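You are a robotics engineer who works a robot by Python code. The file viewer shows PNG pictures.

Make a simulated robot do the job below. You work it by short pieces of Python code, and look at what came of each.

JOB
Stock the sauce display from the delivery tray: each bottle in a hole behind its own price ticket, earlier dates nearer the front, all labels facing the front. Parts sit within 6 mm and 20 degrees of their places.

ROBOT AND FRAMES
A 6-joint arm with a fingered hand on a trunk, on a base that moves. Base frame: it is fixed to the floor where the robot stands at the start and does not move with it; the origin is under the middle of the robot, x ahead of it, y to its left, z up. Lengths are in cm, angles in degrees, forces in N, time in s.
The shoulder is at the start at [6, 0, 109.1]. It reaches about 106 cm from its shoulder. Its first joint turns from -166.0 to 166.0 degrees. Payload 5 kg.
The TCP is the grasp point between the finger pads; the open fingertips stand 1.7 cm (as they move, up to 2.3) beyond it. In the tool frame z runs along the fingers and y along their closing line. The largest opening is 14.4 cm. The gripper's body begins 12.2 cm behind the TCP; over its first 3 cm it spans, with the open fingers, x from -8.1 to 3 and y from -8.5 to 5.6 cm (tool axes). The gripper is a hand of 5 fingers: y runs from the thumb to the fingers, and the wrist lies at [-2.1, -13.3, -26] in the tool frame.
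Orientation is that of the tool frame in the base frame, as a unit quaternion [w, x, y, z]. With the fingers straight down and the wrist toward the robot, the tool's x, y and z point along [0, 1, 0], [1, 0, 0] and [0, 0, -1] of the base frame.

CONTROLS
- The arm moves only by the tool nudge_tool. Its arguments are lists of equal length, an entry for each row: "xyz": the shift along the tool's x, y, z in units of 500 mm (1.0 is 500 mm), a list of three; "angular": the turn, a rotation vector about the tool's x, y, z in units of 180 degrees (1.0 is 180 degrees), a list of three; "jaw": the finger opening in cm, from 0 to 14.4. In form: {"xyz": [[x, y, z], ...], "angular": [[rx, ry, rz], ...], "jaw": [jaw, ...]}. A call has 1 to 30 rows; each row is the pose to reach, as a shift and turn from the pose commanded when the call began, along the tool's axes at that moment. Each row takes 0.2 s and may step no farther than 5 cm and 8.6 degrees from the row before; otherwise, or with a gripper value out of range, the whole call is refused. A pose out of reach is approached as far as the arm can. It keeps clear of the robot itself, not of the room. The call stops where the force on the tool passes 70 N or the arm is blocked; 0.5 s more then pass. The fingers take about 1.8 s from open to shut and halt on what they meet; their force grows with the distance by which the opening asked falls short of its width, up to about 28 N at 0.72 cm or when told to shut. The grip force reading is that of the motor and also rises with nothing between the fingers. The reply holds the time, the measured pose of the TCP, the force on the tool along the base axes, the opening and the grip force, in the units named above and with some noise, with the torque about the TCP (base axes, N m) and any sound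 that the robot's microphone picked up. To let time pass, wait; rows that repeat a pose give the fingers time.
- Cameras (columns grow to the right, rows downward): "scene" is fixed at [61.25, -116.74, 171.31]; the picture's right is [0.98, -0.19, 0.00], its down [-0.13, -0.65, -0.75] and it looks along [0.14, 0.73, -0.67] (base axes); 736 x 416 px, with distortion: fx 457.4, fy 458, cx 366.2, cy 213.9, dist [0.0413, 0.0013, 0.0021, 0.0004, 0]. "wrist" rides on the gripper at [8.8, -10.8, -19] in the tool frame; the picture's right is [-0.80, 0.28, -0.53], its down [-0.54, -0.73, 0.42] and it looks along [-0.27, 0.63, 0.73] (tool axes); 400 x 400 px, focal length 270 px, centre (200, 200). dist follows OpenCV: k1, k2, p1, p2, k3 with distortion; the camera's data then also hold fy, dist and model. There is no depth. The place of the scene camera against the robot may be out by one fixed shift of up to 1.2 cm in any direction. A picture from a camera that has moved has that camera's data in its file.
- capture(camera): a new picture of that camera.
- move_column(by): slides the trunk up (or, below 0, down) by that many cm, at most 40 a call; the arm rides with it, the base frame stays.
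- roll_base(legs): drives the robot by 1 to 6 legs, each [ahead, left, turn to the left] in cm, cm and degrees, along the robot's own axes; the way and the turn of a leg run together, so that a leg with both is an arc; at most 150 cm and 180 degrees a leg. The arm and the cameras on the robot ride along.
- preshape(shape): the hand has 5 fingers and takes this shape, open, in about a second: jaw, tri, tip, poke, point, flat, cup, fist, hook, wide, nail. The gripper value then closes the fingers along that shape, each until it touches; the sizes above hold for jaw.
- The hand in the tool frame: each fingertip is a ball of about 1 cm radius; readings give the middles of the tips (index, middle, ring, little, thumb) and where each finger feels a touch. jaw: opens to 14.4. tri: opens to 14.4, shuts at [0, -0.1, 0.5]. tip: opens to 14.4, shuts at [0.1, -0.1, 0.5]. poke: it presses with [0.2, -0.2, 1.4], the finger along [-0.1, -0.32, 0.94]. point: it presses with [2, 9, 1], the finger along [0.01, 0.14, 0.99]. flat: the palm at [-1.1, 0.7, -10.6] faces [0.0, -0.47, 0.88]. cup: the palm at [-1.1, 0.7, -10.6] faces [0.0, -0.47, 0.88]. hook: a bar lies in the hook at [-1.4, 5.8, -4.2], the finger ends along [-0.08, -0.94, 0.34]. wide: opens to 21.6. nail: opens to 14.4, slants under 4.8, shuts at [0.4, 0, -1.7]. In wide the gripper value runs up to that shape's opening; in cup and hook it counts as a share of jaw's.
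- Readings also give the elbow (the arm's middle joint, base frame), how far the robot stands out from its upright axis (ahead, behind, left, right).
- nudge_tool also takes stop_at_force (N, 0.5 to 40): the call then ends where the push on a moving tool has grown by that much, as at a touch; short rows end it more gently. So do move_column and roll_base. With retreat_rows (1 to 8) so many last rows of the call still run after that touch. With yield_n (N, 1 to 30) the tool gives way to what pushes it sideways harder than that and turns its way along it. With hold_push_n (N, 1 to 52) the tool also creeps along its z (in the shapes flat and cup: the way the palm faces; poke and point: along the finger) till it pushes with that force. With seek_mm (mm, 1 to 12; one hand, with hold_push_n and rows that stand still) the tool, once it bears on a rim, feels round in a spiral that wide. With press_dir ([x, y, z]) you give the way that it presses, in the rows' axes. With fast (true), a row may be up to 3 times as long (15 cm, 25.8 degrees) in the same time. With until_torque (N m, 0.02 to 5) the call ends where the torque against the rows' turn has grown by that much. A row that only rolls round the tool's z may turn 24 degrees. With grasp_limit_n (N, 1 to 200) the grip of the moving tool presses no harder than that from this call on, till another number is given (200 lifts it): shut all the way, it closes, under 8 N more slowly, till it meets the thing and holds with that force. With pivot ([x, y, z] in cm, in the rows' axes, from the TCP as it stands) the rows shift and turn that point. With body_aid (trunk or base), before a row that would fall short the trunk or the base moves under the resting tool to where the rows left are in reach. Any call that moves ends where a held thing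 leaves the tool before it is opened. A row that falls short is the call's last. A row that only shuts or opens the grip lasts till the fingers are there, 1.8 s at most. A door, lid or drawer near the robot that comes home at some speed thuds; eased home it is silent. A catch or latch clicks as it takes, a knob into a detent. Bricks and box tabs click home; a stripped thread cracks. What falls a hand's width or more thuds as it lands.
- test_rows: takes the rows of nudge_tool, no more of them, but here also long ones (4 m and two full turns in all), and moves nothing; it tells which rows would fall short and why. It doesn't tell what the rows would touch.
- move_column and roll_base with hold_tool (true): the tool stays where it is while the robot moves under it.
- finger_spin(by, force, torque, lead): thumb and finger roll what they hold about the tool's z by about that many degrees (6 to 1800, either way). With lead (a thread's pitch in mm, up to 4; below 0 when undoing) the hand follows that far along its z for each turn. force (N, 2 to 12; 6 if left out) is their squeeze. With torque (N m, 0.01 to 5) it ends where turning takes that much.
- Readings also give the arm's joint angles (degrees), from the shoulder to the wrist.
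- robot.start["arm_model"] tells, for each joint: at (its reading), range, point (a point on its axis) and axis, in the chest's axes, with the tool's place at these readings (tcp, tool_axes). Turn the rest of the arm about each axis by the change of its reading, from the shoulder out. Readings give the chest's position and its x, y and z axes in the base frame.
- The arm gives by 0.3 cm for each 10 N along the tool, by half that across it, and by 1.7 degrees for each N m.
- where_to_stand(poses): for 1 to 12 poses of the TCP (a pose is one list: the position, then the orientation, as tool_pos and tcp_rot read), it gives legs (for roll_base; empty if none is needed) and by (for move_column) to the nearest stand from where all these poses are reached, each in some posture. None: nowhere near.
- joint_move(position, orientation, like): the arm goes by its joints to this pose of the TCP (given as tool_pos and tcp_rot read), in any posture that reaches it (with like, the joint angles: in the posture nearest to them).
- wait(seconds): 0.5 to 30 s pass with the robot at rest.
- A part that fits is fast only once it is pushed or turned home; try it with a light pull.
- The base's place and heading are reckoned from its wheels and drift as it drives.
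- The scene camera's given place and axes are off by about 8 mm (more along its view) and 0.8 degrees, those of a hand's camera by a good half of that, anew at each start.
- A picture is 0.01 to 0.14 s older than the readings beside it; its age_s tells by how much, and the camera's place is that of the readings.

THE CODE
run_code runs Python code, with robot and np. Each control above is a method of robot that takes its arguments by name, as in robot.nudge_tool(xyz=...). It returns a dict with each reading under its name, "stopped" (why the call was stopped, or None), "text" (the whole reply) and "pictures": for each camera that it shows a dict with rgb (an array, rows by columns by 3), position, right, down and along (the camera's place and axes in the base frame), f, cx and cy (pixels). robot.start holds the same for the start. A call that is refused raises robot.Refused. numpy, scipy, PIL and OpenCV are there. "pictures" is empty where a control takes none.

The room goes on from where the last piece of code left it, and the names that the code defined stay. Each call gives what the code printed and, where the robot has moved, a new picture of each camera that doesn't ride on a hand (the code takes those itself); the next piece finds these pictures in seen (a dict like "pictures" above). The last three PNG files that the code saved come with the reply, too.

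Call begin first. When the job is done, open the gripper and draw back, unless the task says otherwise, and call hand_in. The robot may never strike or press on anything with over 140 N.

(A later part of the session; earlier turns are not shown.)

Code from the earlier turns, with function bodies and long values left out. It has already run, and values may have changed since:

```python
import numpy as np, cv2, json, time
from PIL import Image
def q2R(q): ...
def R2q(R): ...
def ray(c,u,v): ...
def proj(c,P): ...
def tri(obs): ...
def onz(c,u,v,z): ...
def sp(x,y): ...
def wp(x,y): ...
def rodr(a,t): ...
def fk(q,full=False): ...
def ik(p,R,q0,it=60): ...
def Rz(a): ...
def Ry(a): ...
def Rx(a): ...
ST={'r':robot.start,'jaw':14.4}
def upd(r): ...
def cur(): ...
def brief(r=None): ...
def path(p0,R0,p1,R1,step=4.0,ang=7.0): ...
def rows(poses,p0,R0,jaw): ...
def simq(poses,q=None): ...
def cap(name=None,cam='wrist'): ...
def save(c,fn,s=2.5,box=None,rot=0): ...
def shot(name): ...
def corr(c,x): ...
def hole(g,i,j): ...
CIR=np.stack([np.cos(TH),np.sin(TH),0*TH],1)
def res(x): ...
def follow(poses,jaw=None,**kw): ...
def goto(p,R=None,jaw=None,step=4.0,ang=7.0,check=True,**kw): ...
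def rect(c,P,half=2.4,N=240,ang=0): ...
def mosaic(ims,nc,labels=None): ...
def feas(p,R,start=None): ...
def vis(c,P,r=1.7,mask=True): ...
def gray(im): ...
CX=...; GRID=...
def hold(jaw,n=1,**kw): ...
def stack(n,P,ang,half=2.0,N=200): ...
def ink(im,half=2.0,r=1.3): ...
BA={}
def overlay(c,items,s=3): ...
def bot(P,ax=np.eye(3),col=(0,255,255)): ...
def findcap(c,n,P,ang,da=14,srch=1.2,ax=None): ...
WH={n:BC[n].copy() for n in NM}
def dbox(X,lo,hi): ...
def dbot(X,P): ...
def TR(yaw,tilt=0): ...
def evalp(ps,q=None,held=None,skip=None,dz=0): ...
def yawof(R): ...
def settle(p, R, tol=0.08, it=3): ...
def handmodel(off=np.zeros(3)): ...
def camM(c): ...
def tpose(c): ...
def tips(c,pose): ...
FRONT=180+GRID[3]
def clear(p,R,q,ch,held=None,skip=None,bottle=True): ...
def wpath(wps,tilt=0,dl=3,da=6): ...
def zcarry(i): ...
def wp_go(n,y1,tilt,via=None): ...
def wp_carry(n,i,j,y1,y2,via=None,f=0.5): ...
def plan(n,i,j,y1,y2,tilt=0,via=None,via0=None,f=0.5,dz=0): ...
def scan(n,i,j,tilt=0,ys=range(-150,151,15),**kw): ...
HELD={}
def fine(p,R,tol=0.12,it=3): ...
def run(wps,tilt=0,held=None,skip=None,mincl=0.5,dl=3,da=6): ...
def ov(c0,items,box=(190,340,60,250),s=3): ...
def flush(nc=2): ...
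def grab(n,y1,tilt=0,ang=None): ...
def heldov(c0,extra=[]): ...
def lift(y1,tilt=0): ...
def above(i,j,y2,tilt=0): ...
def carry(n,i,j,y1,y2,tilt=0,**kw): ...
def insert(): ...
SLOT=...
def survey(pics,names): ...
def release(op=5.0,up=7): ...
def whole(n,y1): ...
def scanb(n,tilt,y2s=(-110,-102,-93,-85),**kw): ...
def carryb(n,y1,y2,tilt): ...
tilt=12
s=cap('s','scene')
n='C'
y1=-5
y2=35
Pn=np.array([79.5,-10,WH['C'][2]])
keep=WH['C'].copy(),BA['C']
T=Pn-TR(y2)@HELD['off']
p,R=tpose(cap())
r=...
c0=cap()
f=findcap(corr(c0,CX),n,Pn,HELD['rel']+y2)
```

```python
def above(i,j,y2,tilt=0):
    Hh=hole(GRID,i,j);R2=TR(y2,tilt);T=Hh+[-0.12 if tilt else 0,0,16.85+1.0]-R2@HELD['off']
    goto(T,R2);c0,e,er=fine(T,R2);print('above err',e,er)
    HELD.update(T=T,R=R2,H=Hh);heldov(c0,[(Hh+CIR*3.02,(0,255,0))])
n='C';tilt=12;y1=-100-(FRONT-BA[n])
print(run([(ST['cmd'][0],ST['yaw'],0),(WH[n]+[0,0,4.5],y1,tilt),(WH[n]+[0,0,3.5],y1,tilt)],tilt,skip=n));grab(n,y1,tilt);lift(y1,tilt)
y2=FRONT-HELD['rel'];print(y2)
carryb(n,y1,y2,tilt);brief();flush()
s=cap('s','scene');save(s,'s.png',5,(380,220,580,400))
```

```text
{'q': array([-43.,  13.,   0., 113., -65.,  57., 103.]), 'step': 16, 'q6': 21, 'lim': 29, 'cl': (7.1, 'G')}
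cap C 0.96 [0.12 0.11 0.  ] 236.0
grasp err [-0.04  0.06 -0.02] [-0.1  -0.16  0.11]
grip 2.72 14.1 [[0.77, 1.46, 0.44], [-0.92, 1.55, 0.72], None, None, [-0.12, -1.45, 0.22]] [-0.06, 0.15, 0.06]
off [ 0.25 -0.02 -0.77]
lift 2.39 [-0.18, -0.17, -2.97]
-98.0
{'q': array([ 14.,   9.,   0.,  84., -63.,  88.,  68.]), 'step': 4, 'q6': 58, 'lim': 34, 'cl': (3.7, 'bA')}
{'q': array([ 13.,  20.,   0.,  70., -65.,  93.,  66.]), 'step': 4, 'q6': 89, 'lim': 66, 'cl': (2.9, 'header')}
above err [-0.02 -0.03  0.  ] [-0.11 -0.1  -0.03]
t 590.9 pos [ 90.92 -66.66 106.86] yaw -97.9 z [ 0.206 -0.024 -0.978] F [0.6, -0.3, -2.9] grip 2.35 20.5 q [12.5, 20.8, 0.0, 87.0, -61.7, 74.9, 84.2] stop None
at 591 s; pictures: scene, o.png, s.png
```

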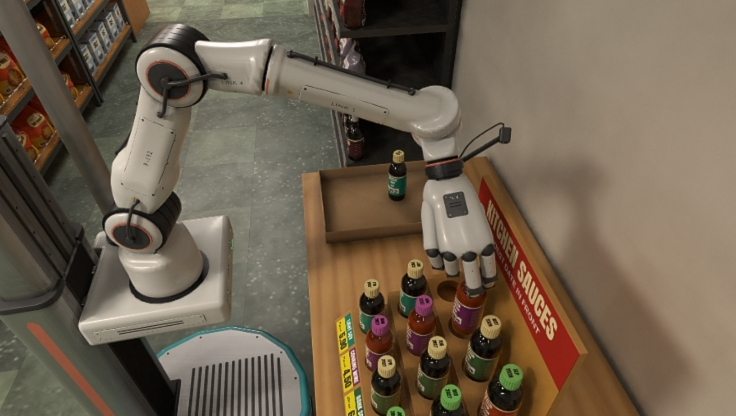

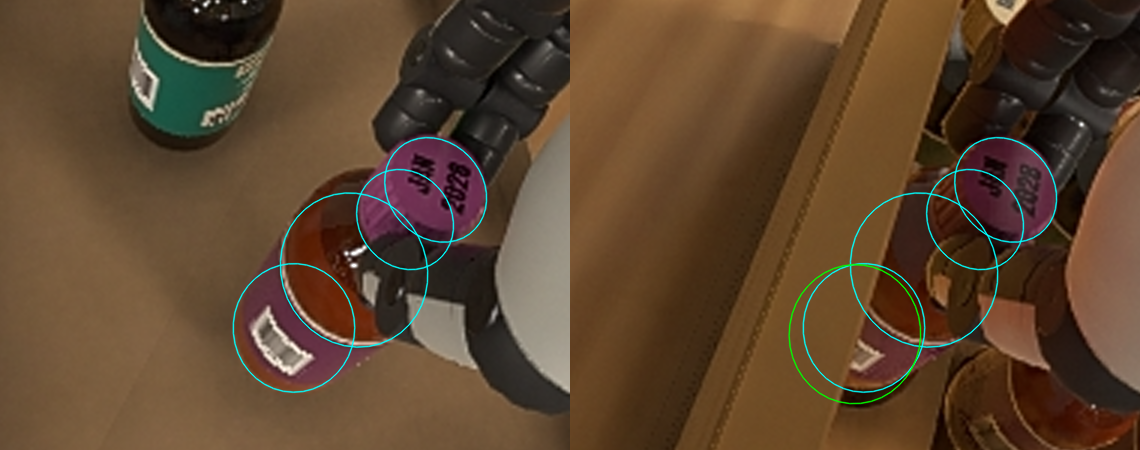

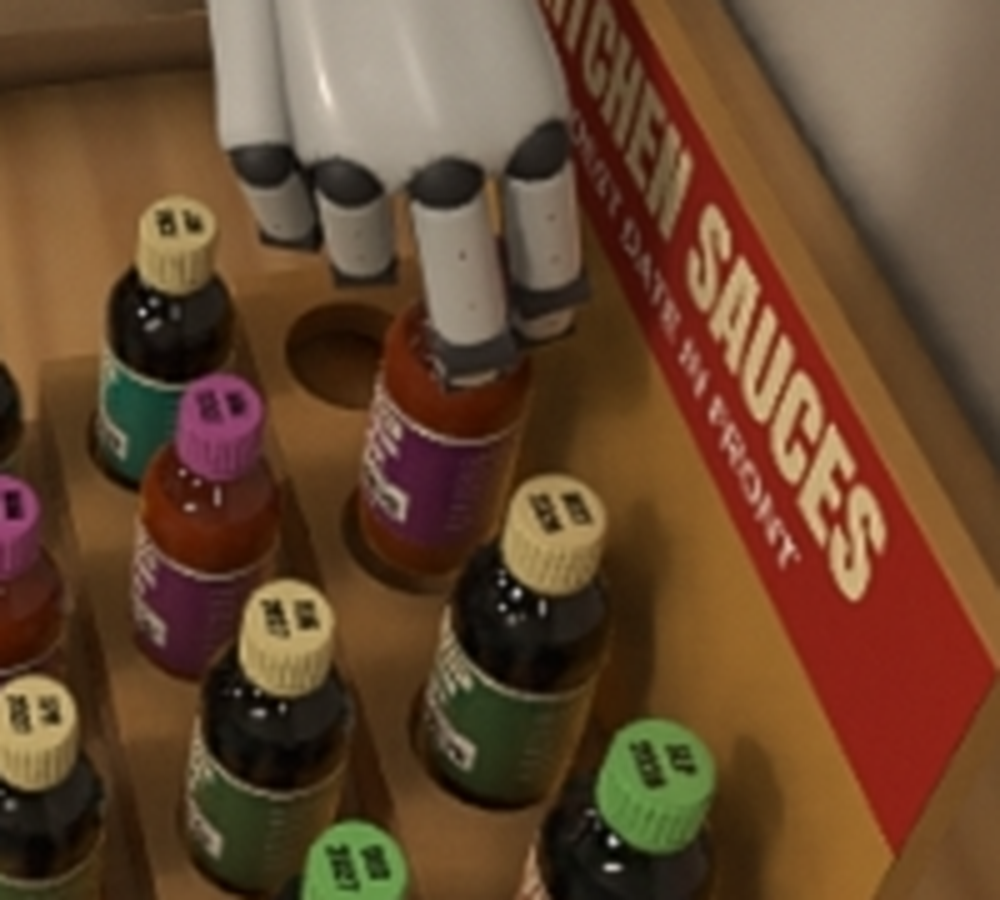

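```python
try:
    insert();release(op=4.8,up=7)
    run([(ST['cmd'][0],ST['yaw'],12),([83,-64,114],-90,12)],12)
    n='G';y1=-100-(FRONT-BA[n])
    print(run(wp_go(n,y1,tilt),tilt,skip=n));grab(n,y1,tilt);lift(y1,tilt)
    y2=FRONT-HELD['rel'];print(y2)
    carryb(n,y1,y2,tilt);brief()
finally: flush()
s=cap('s','scene');save(s,'s.png',5,(370,190,570,370))
```

```text
STOPPED/OFF stopped in row 10: the force on the tool changed by as much as was asked; the commanded pose now lies on the row's line, as far along as the tool got [0.11 0.06 1.13]
cap rel hole [ 0.1  -0.03 15.1 ] [-0.15, 0.54, -2.07]
force [0.45, 0.3, 2.61]
placed C 0.52 [ 0.11 -0.13 14.8 ] angle err 0.0
{'q': array([-39.,  35.,   0.,  81., -64.,  75.,  97.]), 'step': 5, 'q6': 73, 'lim': 34, 'cl': (9.6, 'C')}
cap G 0.93 [-0.06  0.    0.  ] 221.0
grasp err [-0.08  0.03  0.07] [0.05 0.21 0.11]
grip 2.61 19.4 [[0.86, 1.46, 0.42], [-0.86, 1.44, 0.47], None, None, [-0.03, -1.51, 0.36]] [-0.04, 0.01, 0.14]
off [ 0.23 -0.01 -0.83]
lift 2.52 [0.37, 0.09, -3.41]
-100.0
{'q': array([  4.,   9.,   0.,  85., -69.,  98.,  74.]), 'step': 4, 'q6': 75, 'lim': 50, 'cl': (3.7, 'bL')}
{'q': array([  3.,  19.,   0.,  71., -70., 102.,  71.]), 'step': 4, 'q6': 99, 'lim': 62, 'cl': (3.0, 'header')}
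above err [-0.02  0.06  0.1 ] [ 0.1  -0.12 -0.21]
t 628.3 pos [ 91.52 -57.44 106.7 ] yaw -99.8 z [ 0.205 -0.036 -0.978] F [-0.1, -0.1, -2.7] grip 2.41 19.9 q [2.8, 20.5, 0.0, 87.7, -65.1, 83.7, 90.4] stop None
at 628 s; pictures: scene, o.png, s.png
```

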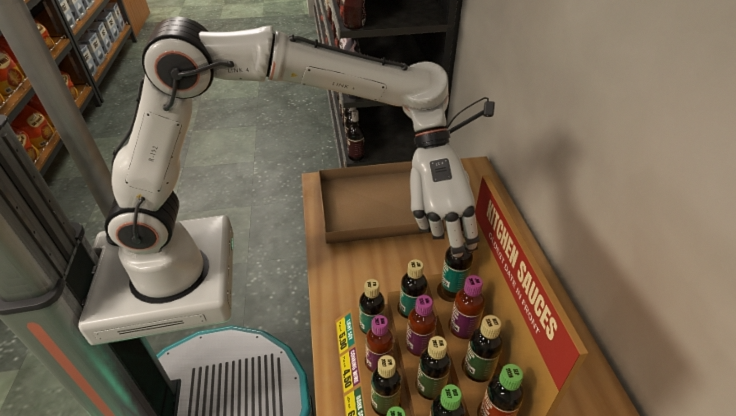

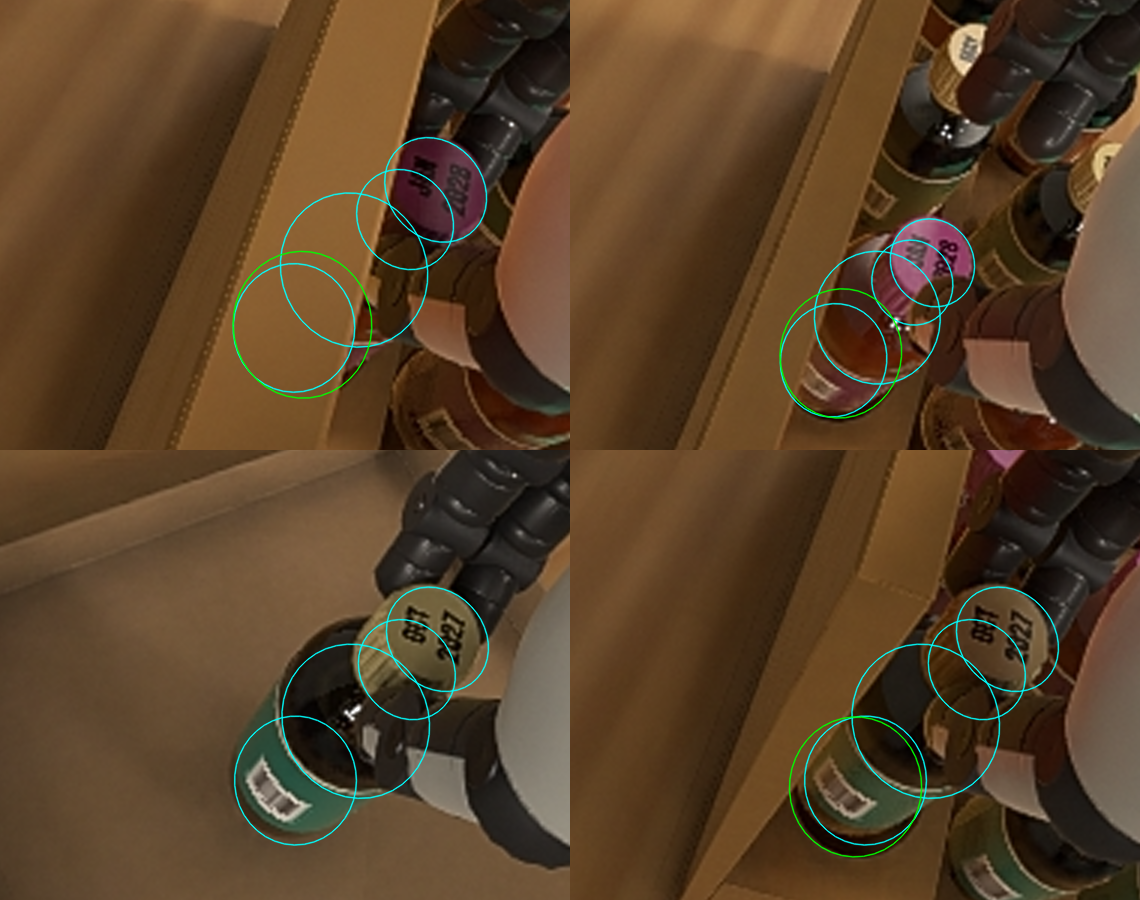

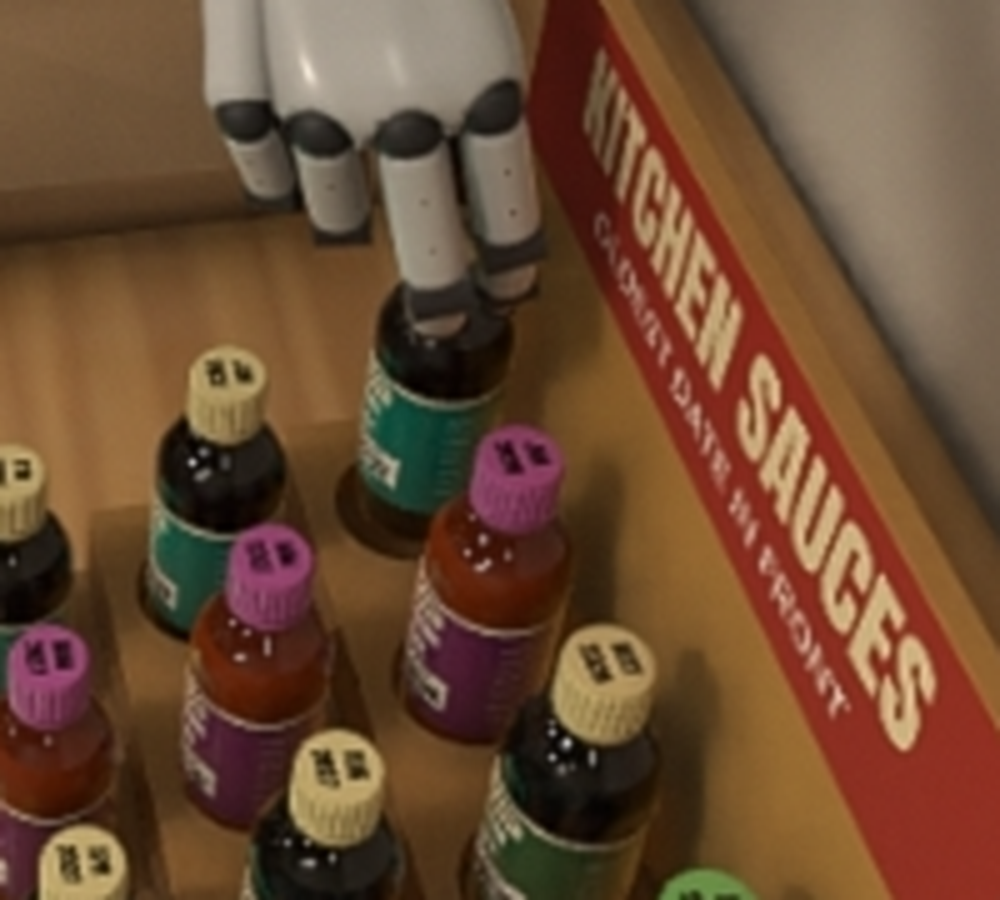

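```python
c0=cap();c=corr(c0,CX);p,R=tpose(c0);Bt=p+R@HELD['off']-[0,0,16.6]
u,v=proj(c,Bt)[0];d=onz(c,u-1.6,v-1.6,Bt[2])-Bt;print(d,Bt+d-HELD['H'])
HELD['T']=HELD['T']-np.r_[(Bt+d-HELD['H'])[:2],0]-[0.05,0,0]
goto(HELD['T'],HELD['R']);c0,e,er=fine(HELD['T'],HELD['R'],it=2);print(e,er);heldov(c0,[(HELD['H']+CIR*3.02,(0,255,0))])
try: insert();release(op=4.8,up=7)
finally: flush()
```

```text
[ 0.25493247 -0.15184897  0.        ] [ 0.1605163  -0.20544056  1.14886758]
[0.09 0.07 0.18] [-0.36 -0.08  0.3 ]
STOPPED/OFF stopped in row 9: the force on the tool changed by as much as was asked; the commanded pose now lies on the row's line, as far along as the tool got [-0.06 -0.    1.21]
cap rel hole [-0.36  0.22 15.12] [-0.13, -0.07, -2.18]
force [0.19, 0.24, 2.06]
placed G 0.61 [-0.08 -0.16 14.8 ] angle err 2.0
at 641 s; pictures: scene, o.png
```

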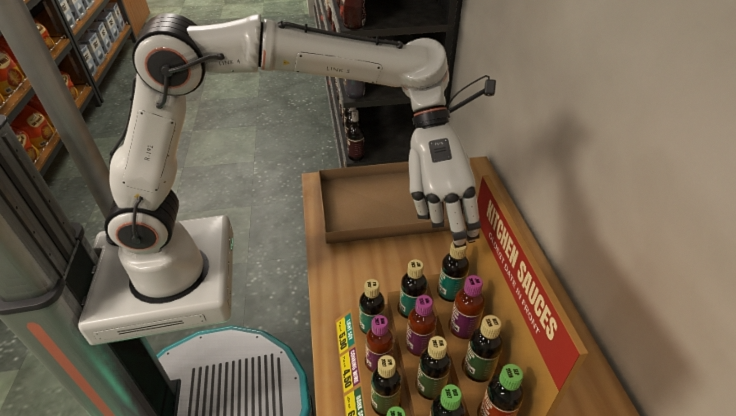

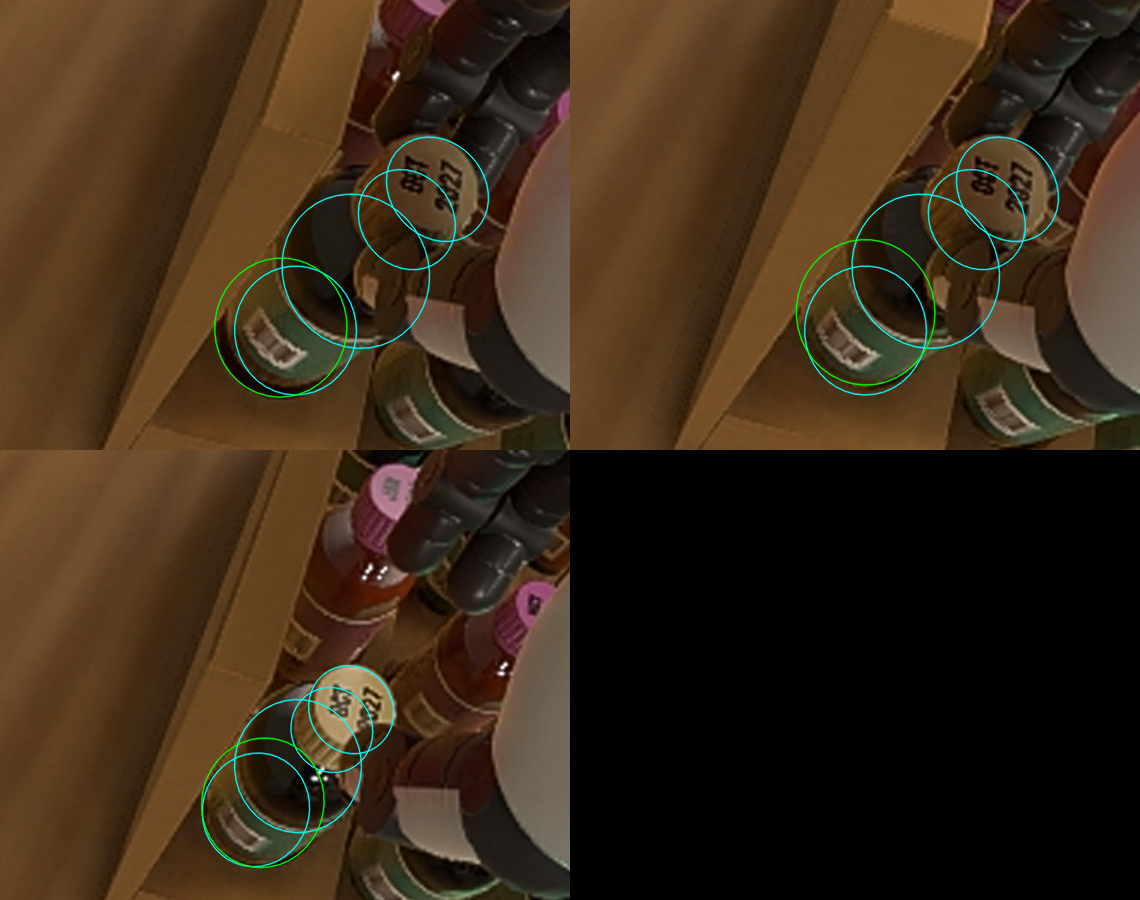

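```python
run([(ST['cmd'][0],ST['yaw'],12),([82,-58,114],-90,6)]);pics=[cap()]
for p,y in [([82,-62,112],-60),([80,-70,112],-55),([80,-78,112],-55),([82,-84,112],-30),([81,-72,112],-20),([82,-62,112],-10),([82,-70,112],15),([82,-82,112],15),([74,-84,108],0),([73,-74,108],-10),([73,-64,108],-40),([72,-72,108],-70),([73,-62,108],-85),([72,-82,108],-60)]:
    run([(ST['cmd'][0],ST['yaw'],ST['tilt']),(p,y,0)]);pics.append(cap())
SV=survey(pics,'HLGJACKDIBFE')
fr=[]
for p,y in [([62,-84,101],-15),([61,-74,101],-15),([64,-66,103],-25)]:
    try:run([(ST['cmd'][0],ST['yaw'],0),([p[0],p[1],106],y,0),(p,y,0)]);fr.append(cap())
    except Exception as e:print(e)
for k,c in enumerate(fr):save(c,f'f{k}.png',4,(0,0,270,300))
```

```text
H 4 tri [-0.21 -0.3  14.7 ] res 0.11 flat [-0.2  -0.28] angle err 0.0
L 7 tri [ 0.19 -0.07 14.9 ] res 0.12 flat [ 0.22 -0.08] angle err 0.0
G 8 tri [-0.02 -0.05 14.89] res 0.15 flat [ 0.05 -0.05] angle err 2.0
J 9 tri [-0.03 -0.22 14.91] res 0.17 flat [-0.03 -0.26] angle err 0.0
A 12 tri [-0.13 -0.05 14.93] res 0.16 flat [-0.09 -0.08] angle err 1.7
C 9 tri [ 0.02 -0.2  14.94] res 0.16 flat [ 0.13 -0.25] angle err 1.6
K 10 tri [-0.1   0.22 14.86] res 0.21 flat [-0.09  0.19] angle err 0.2
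D 8 tri [ 0.03  0.07 14.96] res 0.15 flat [0.06 0.  ] angle err -2.0
I 10 tri [ 0.19  0.03 14.95] res 0.17 flat [ 0.29 -0.07] angle err 1.2
B 4 tri [-0.27  0.05 14.95] res 0.17 flat [-0.26 -0.01] angle err -1.0
F 8 tri [-0.07  0.26 14.88] res 0.2 flat [-0.06  0.19] angle err 0.8
E 5 tri [ 0.39  0.12 14.85] res 0.14 flat [0.41 0.07] angle err -0.4
at 672 s; pictures: scene, f0.png, f1.png, f2.png
```

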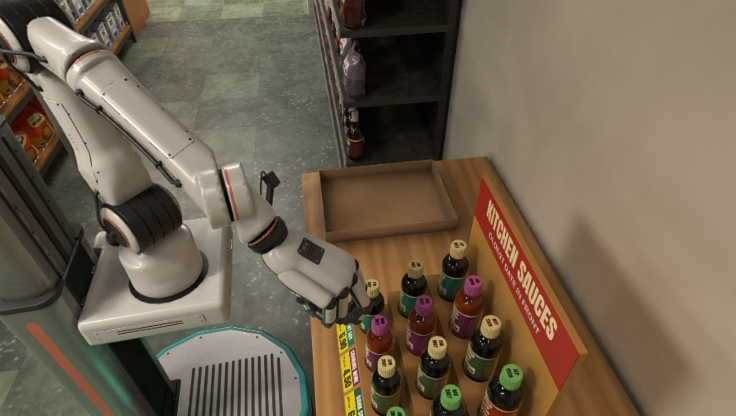

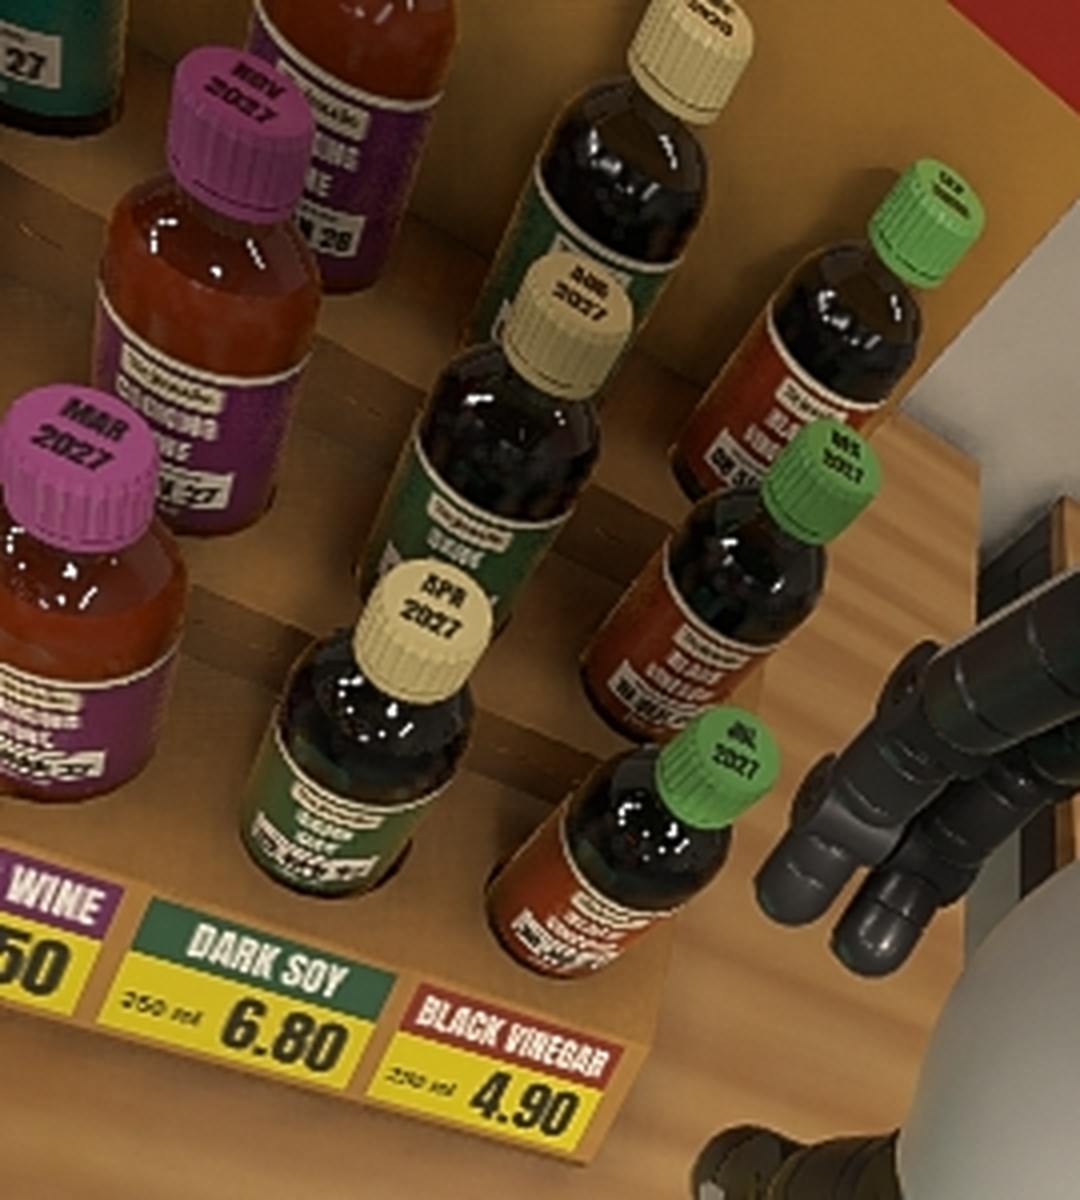

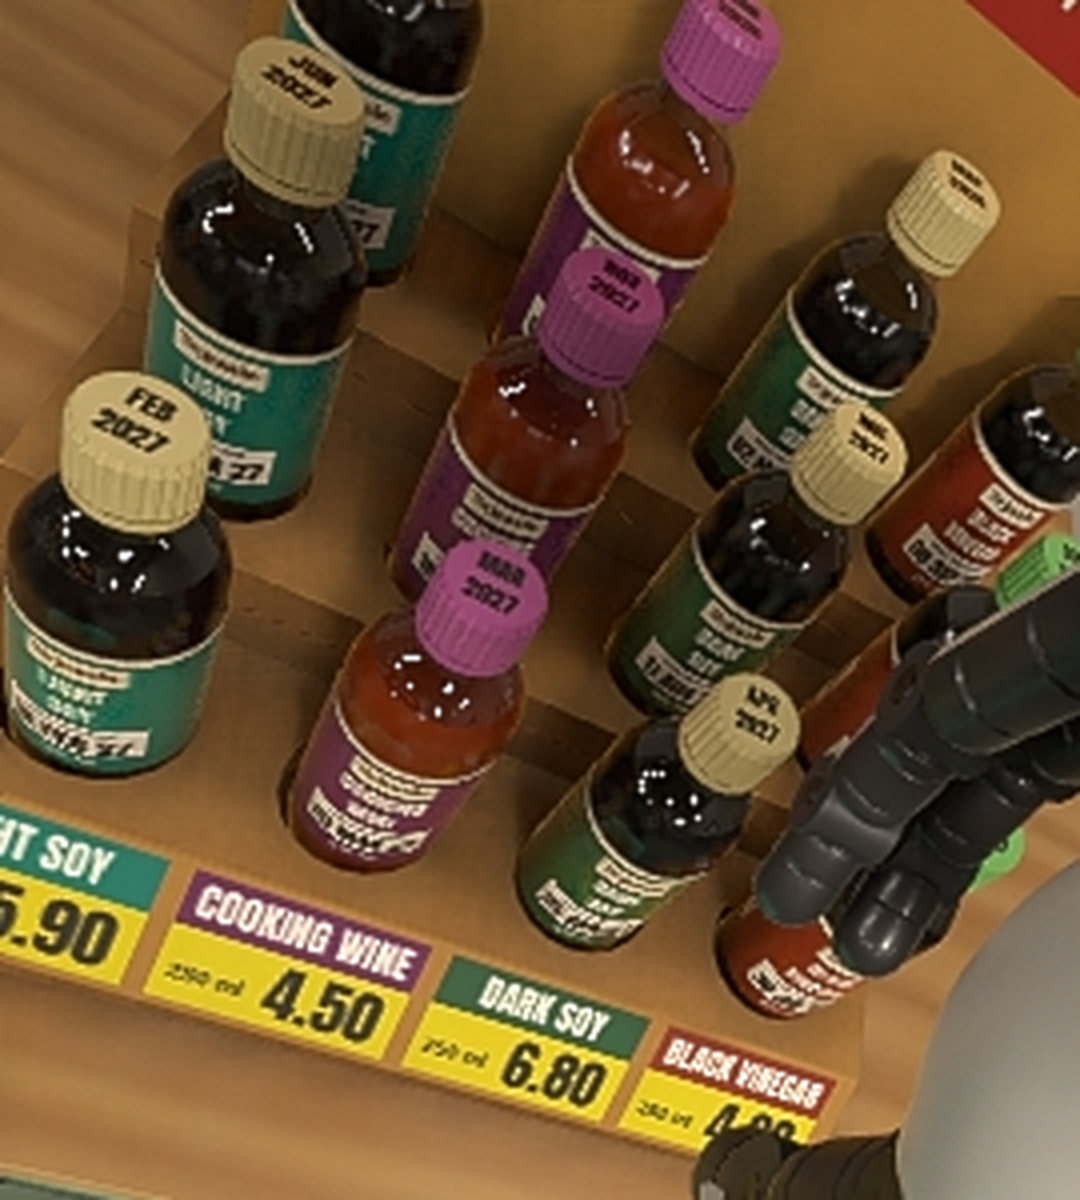

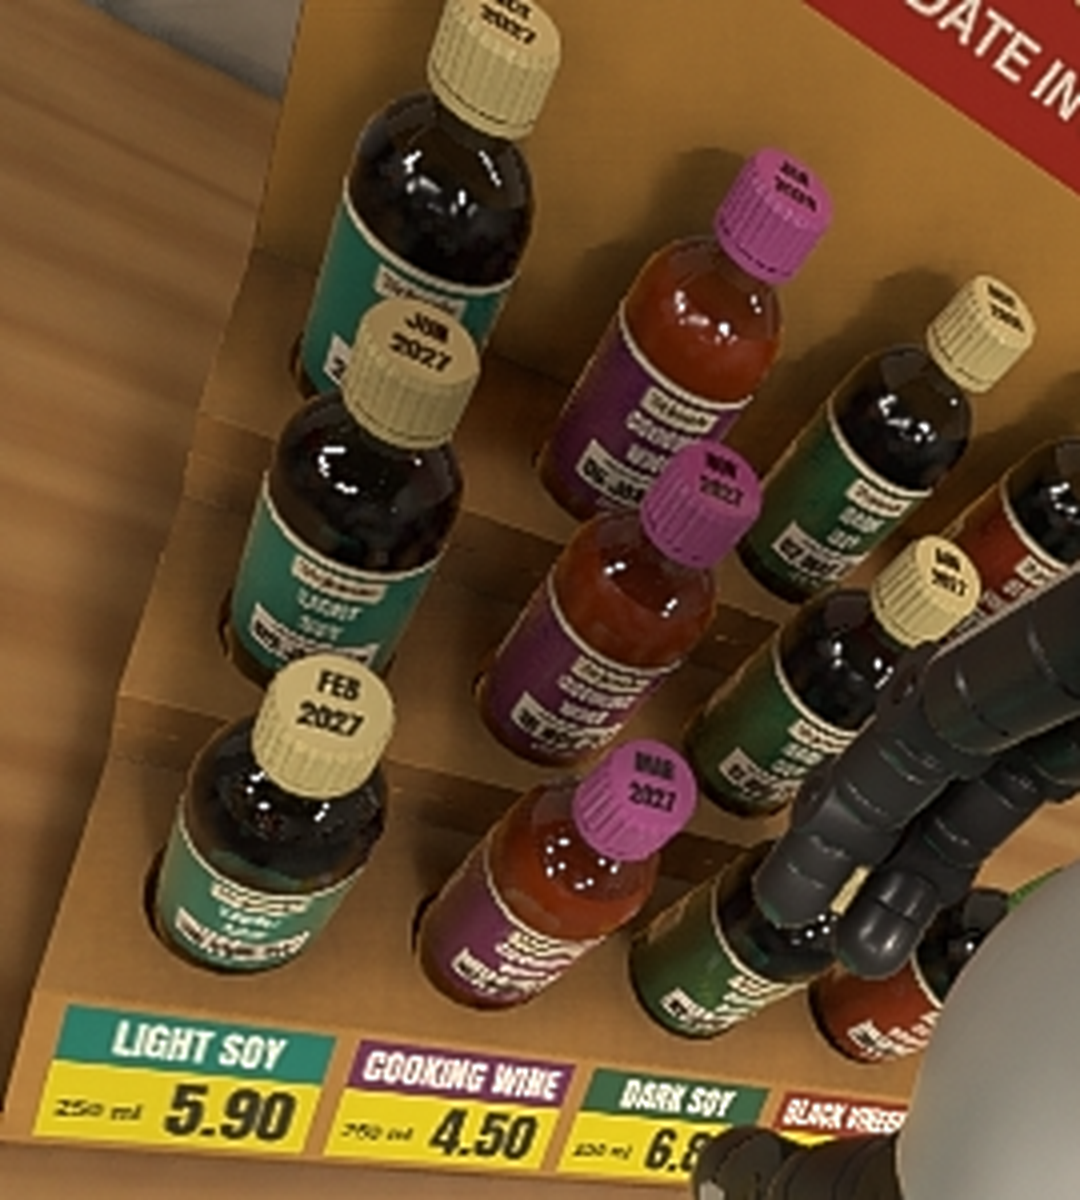

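```python
run([(ST['cmd'][0],ST['yaw'],0),([64,-68,114],-25,0),([58,-74,122],-20,0)])
hold(14.4,3);upd(robot.wait(seconds=2));brief()
fin=cap();save(fin,'w.png',2.5)
ims=[];names=[]
for i in range(3):
  for j in range(4):
    n=[k for k in SLOT if SLOT[k]==(i,j)][0];P=SV[n]
    c0=min(fr+[fin],key=lambda c:(abs(abs((np.degrees(np.arctan2(*(c['position']-P)[1::-1]))-FRONT+180)%360-180)-(0 if i==0 else 15))+(0 if vis(corr(c,CX),P-[0,0,10],2.7) else 99)))
    a,z=np.meshgrid(np.radians(FRONT+np.linspace(-80,80,300)),np.linspace(-6.5,-15,300))
    X=P+np.stack([2.73*np.cos(a.ravel()),2.73*np.sin(a.ravel()),z.ravel()],1);uv=proj(corr(c0,CX),X).reshape(300,300,2).astype(np.float32)
    im=cv2.remap(c0['rgb'],uv[...,0],uv[...,1],cv2.INTER_CUBIC)
    for x_ in (112,150,187):cv2.line(im,(x_,0),(x_,45),(255,255,0),1)
    ims.append(im);names.append(n)
Image.fromarray(mosaic(ims,4,names)).save('m.png')
```

```text
t 677.9 pos [ 57.98 -73.88 121.98] yaw -19.9 z [ 0.005 -0.004 -1.   ] F [-0.2, -0.1, 0.2] grip 14.35 0.1 q [64.8, -17.0, 0.0, 107.0, 6.8, 76.2, -73.0] stop None
at 678 s; pictures: scene, w.png, m.png
```

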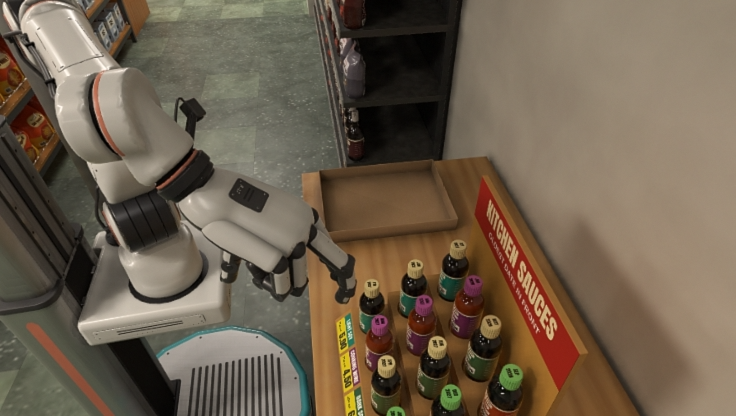

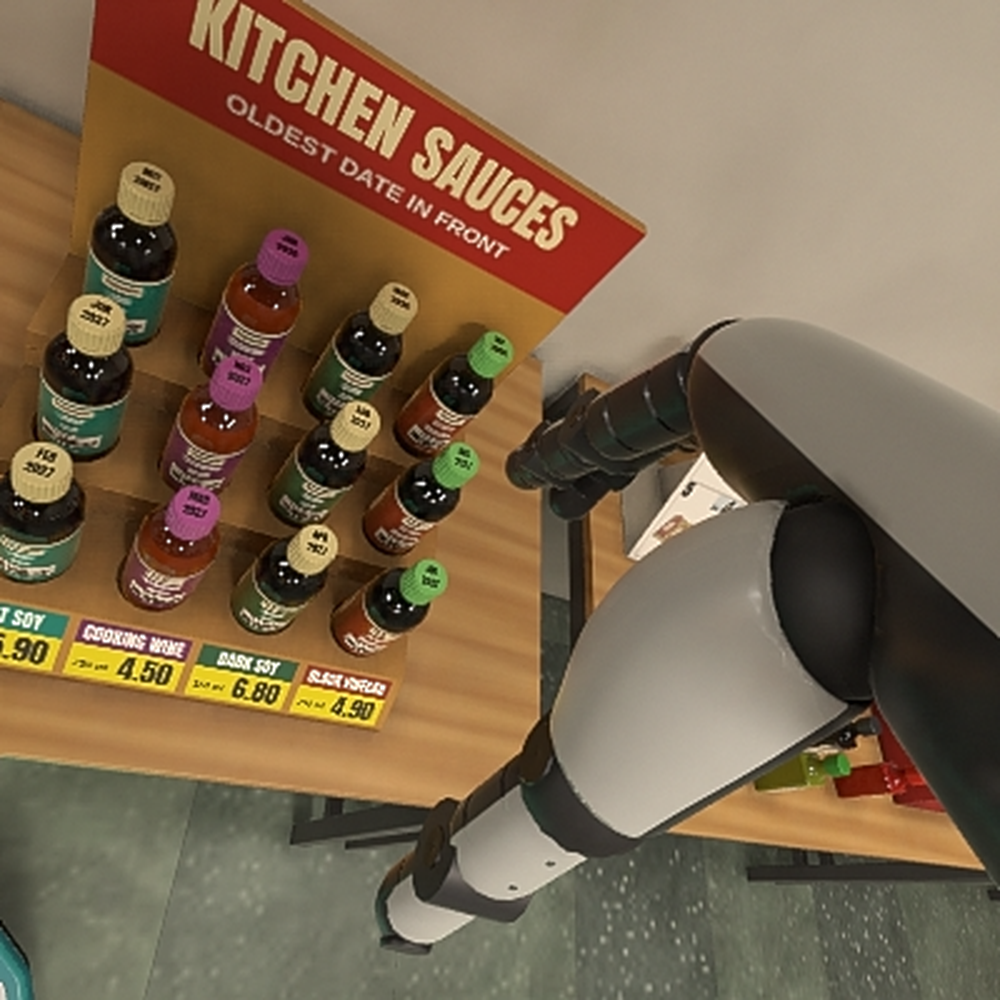

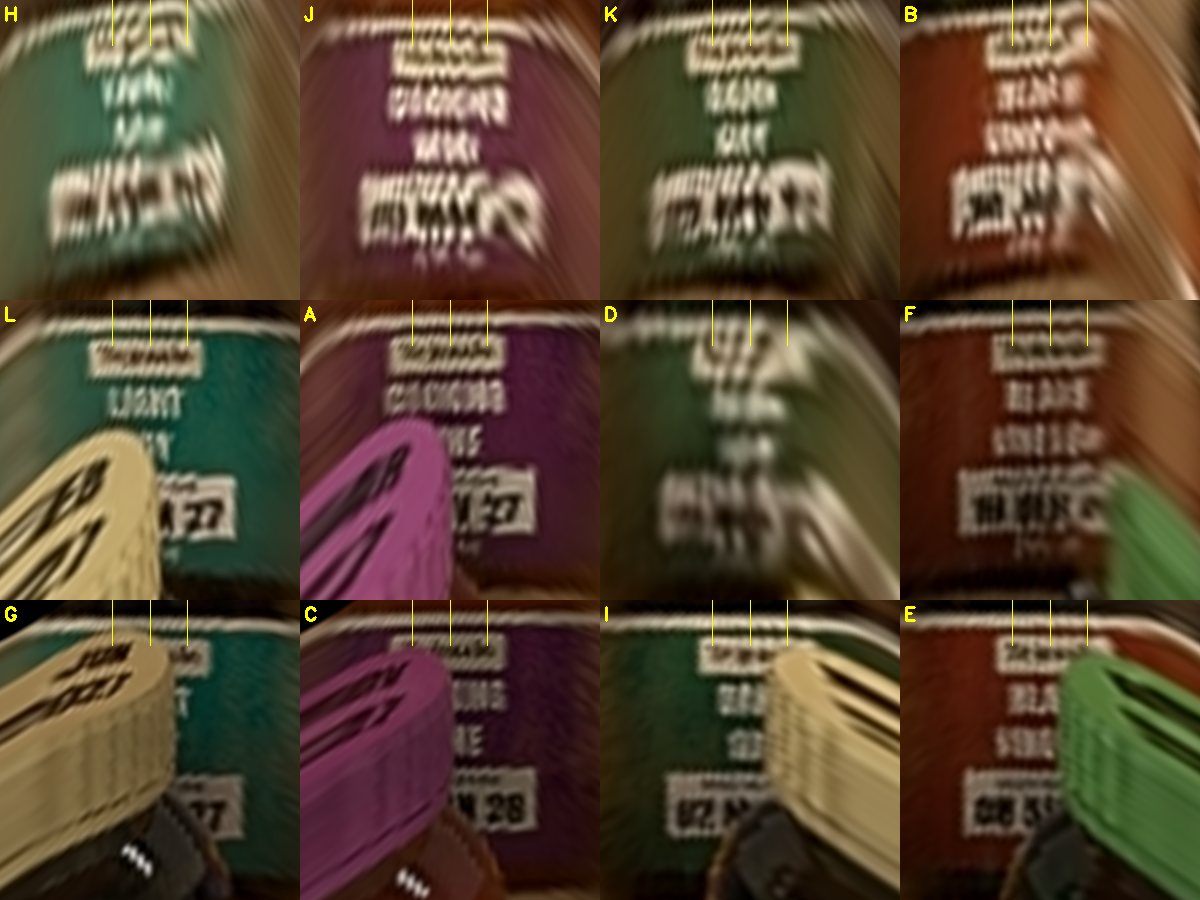

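Request:
hand_in()

```text
Handed in.
```

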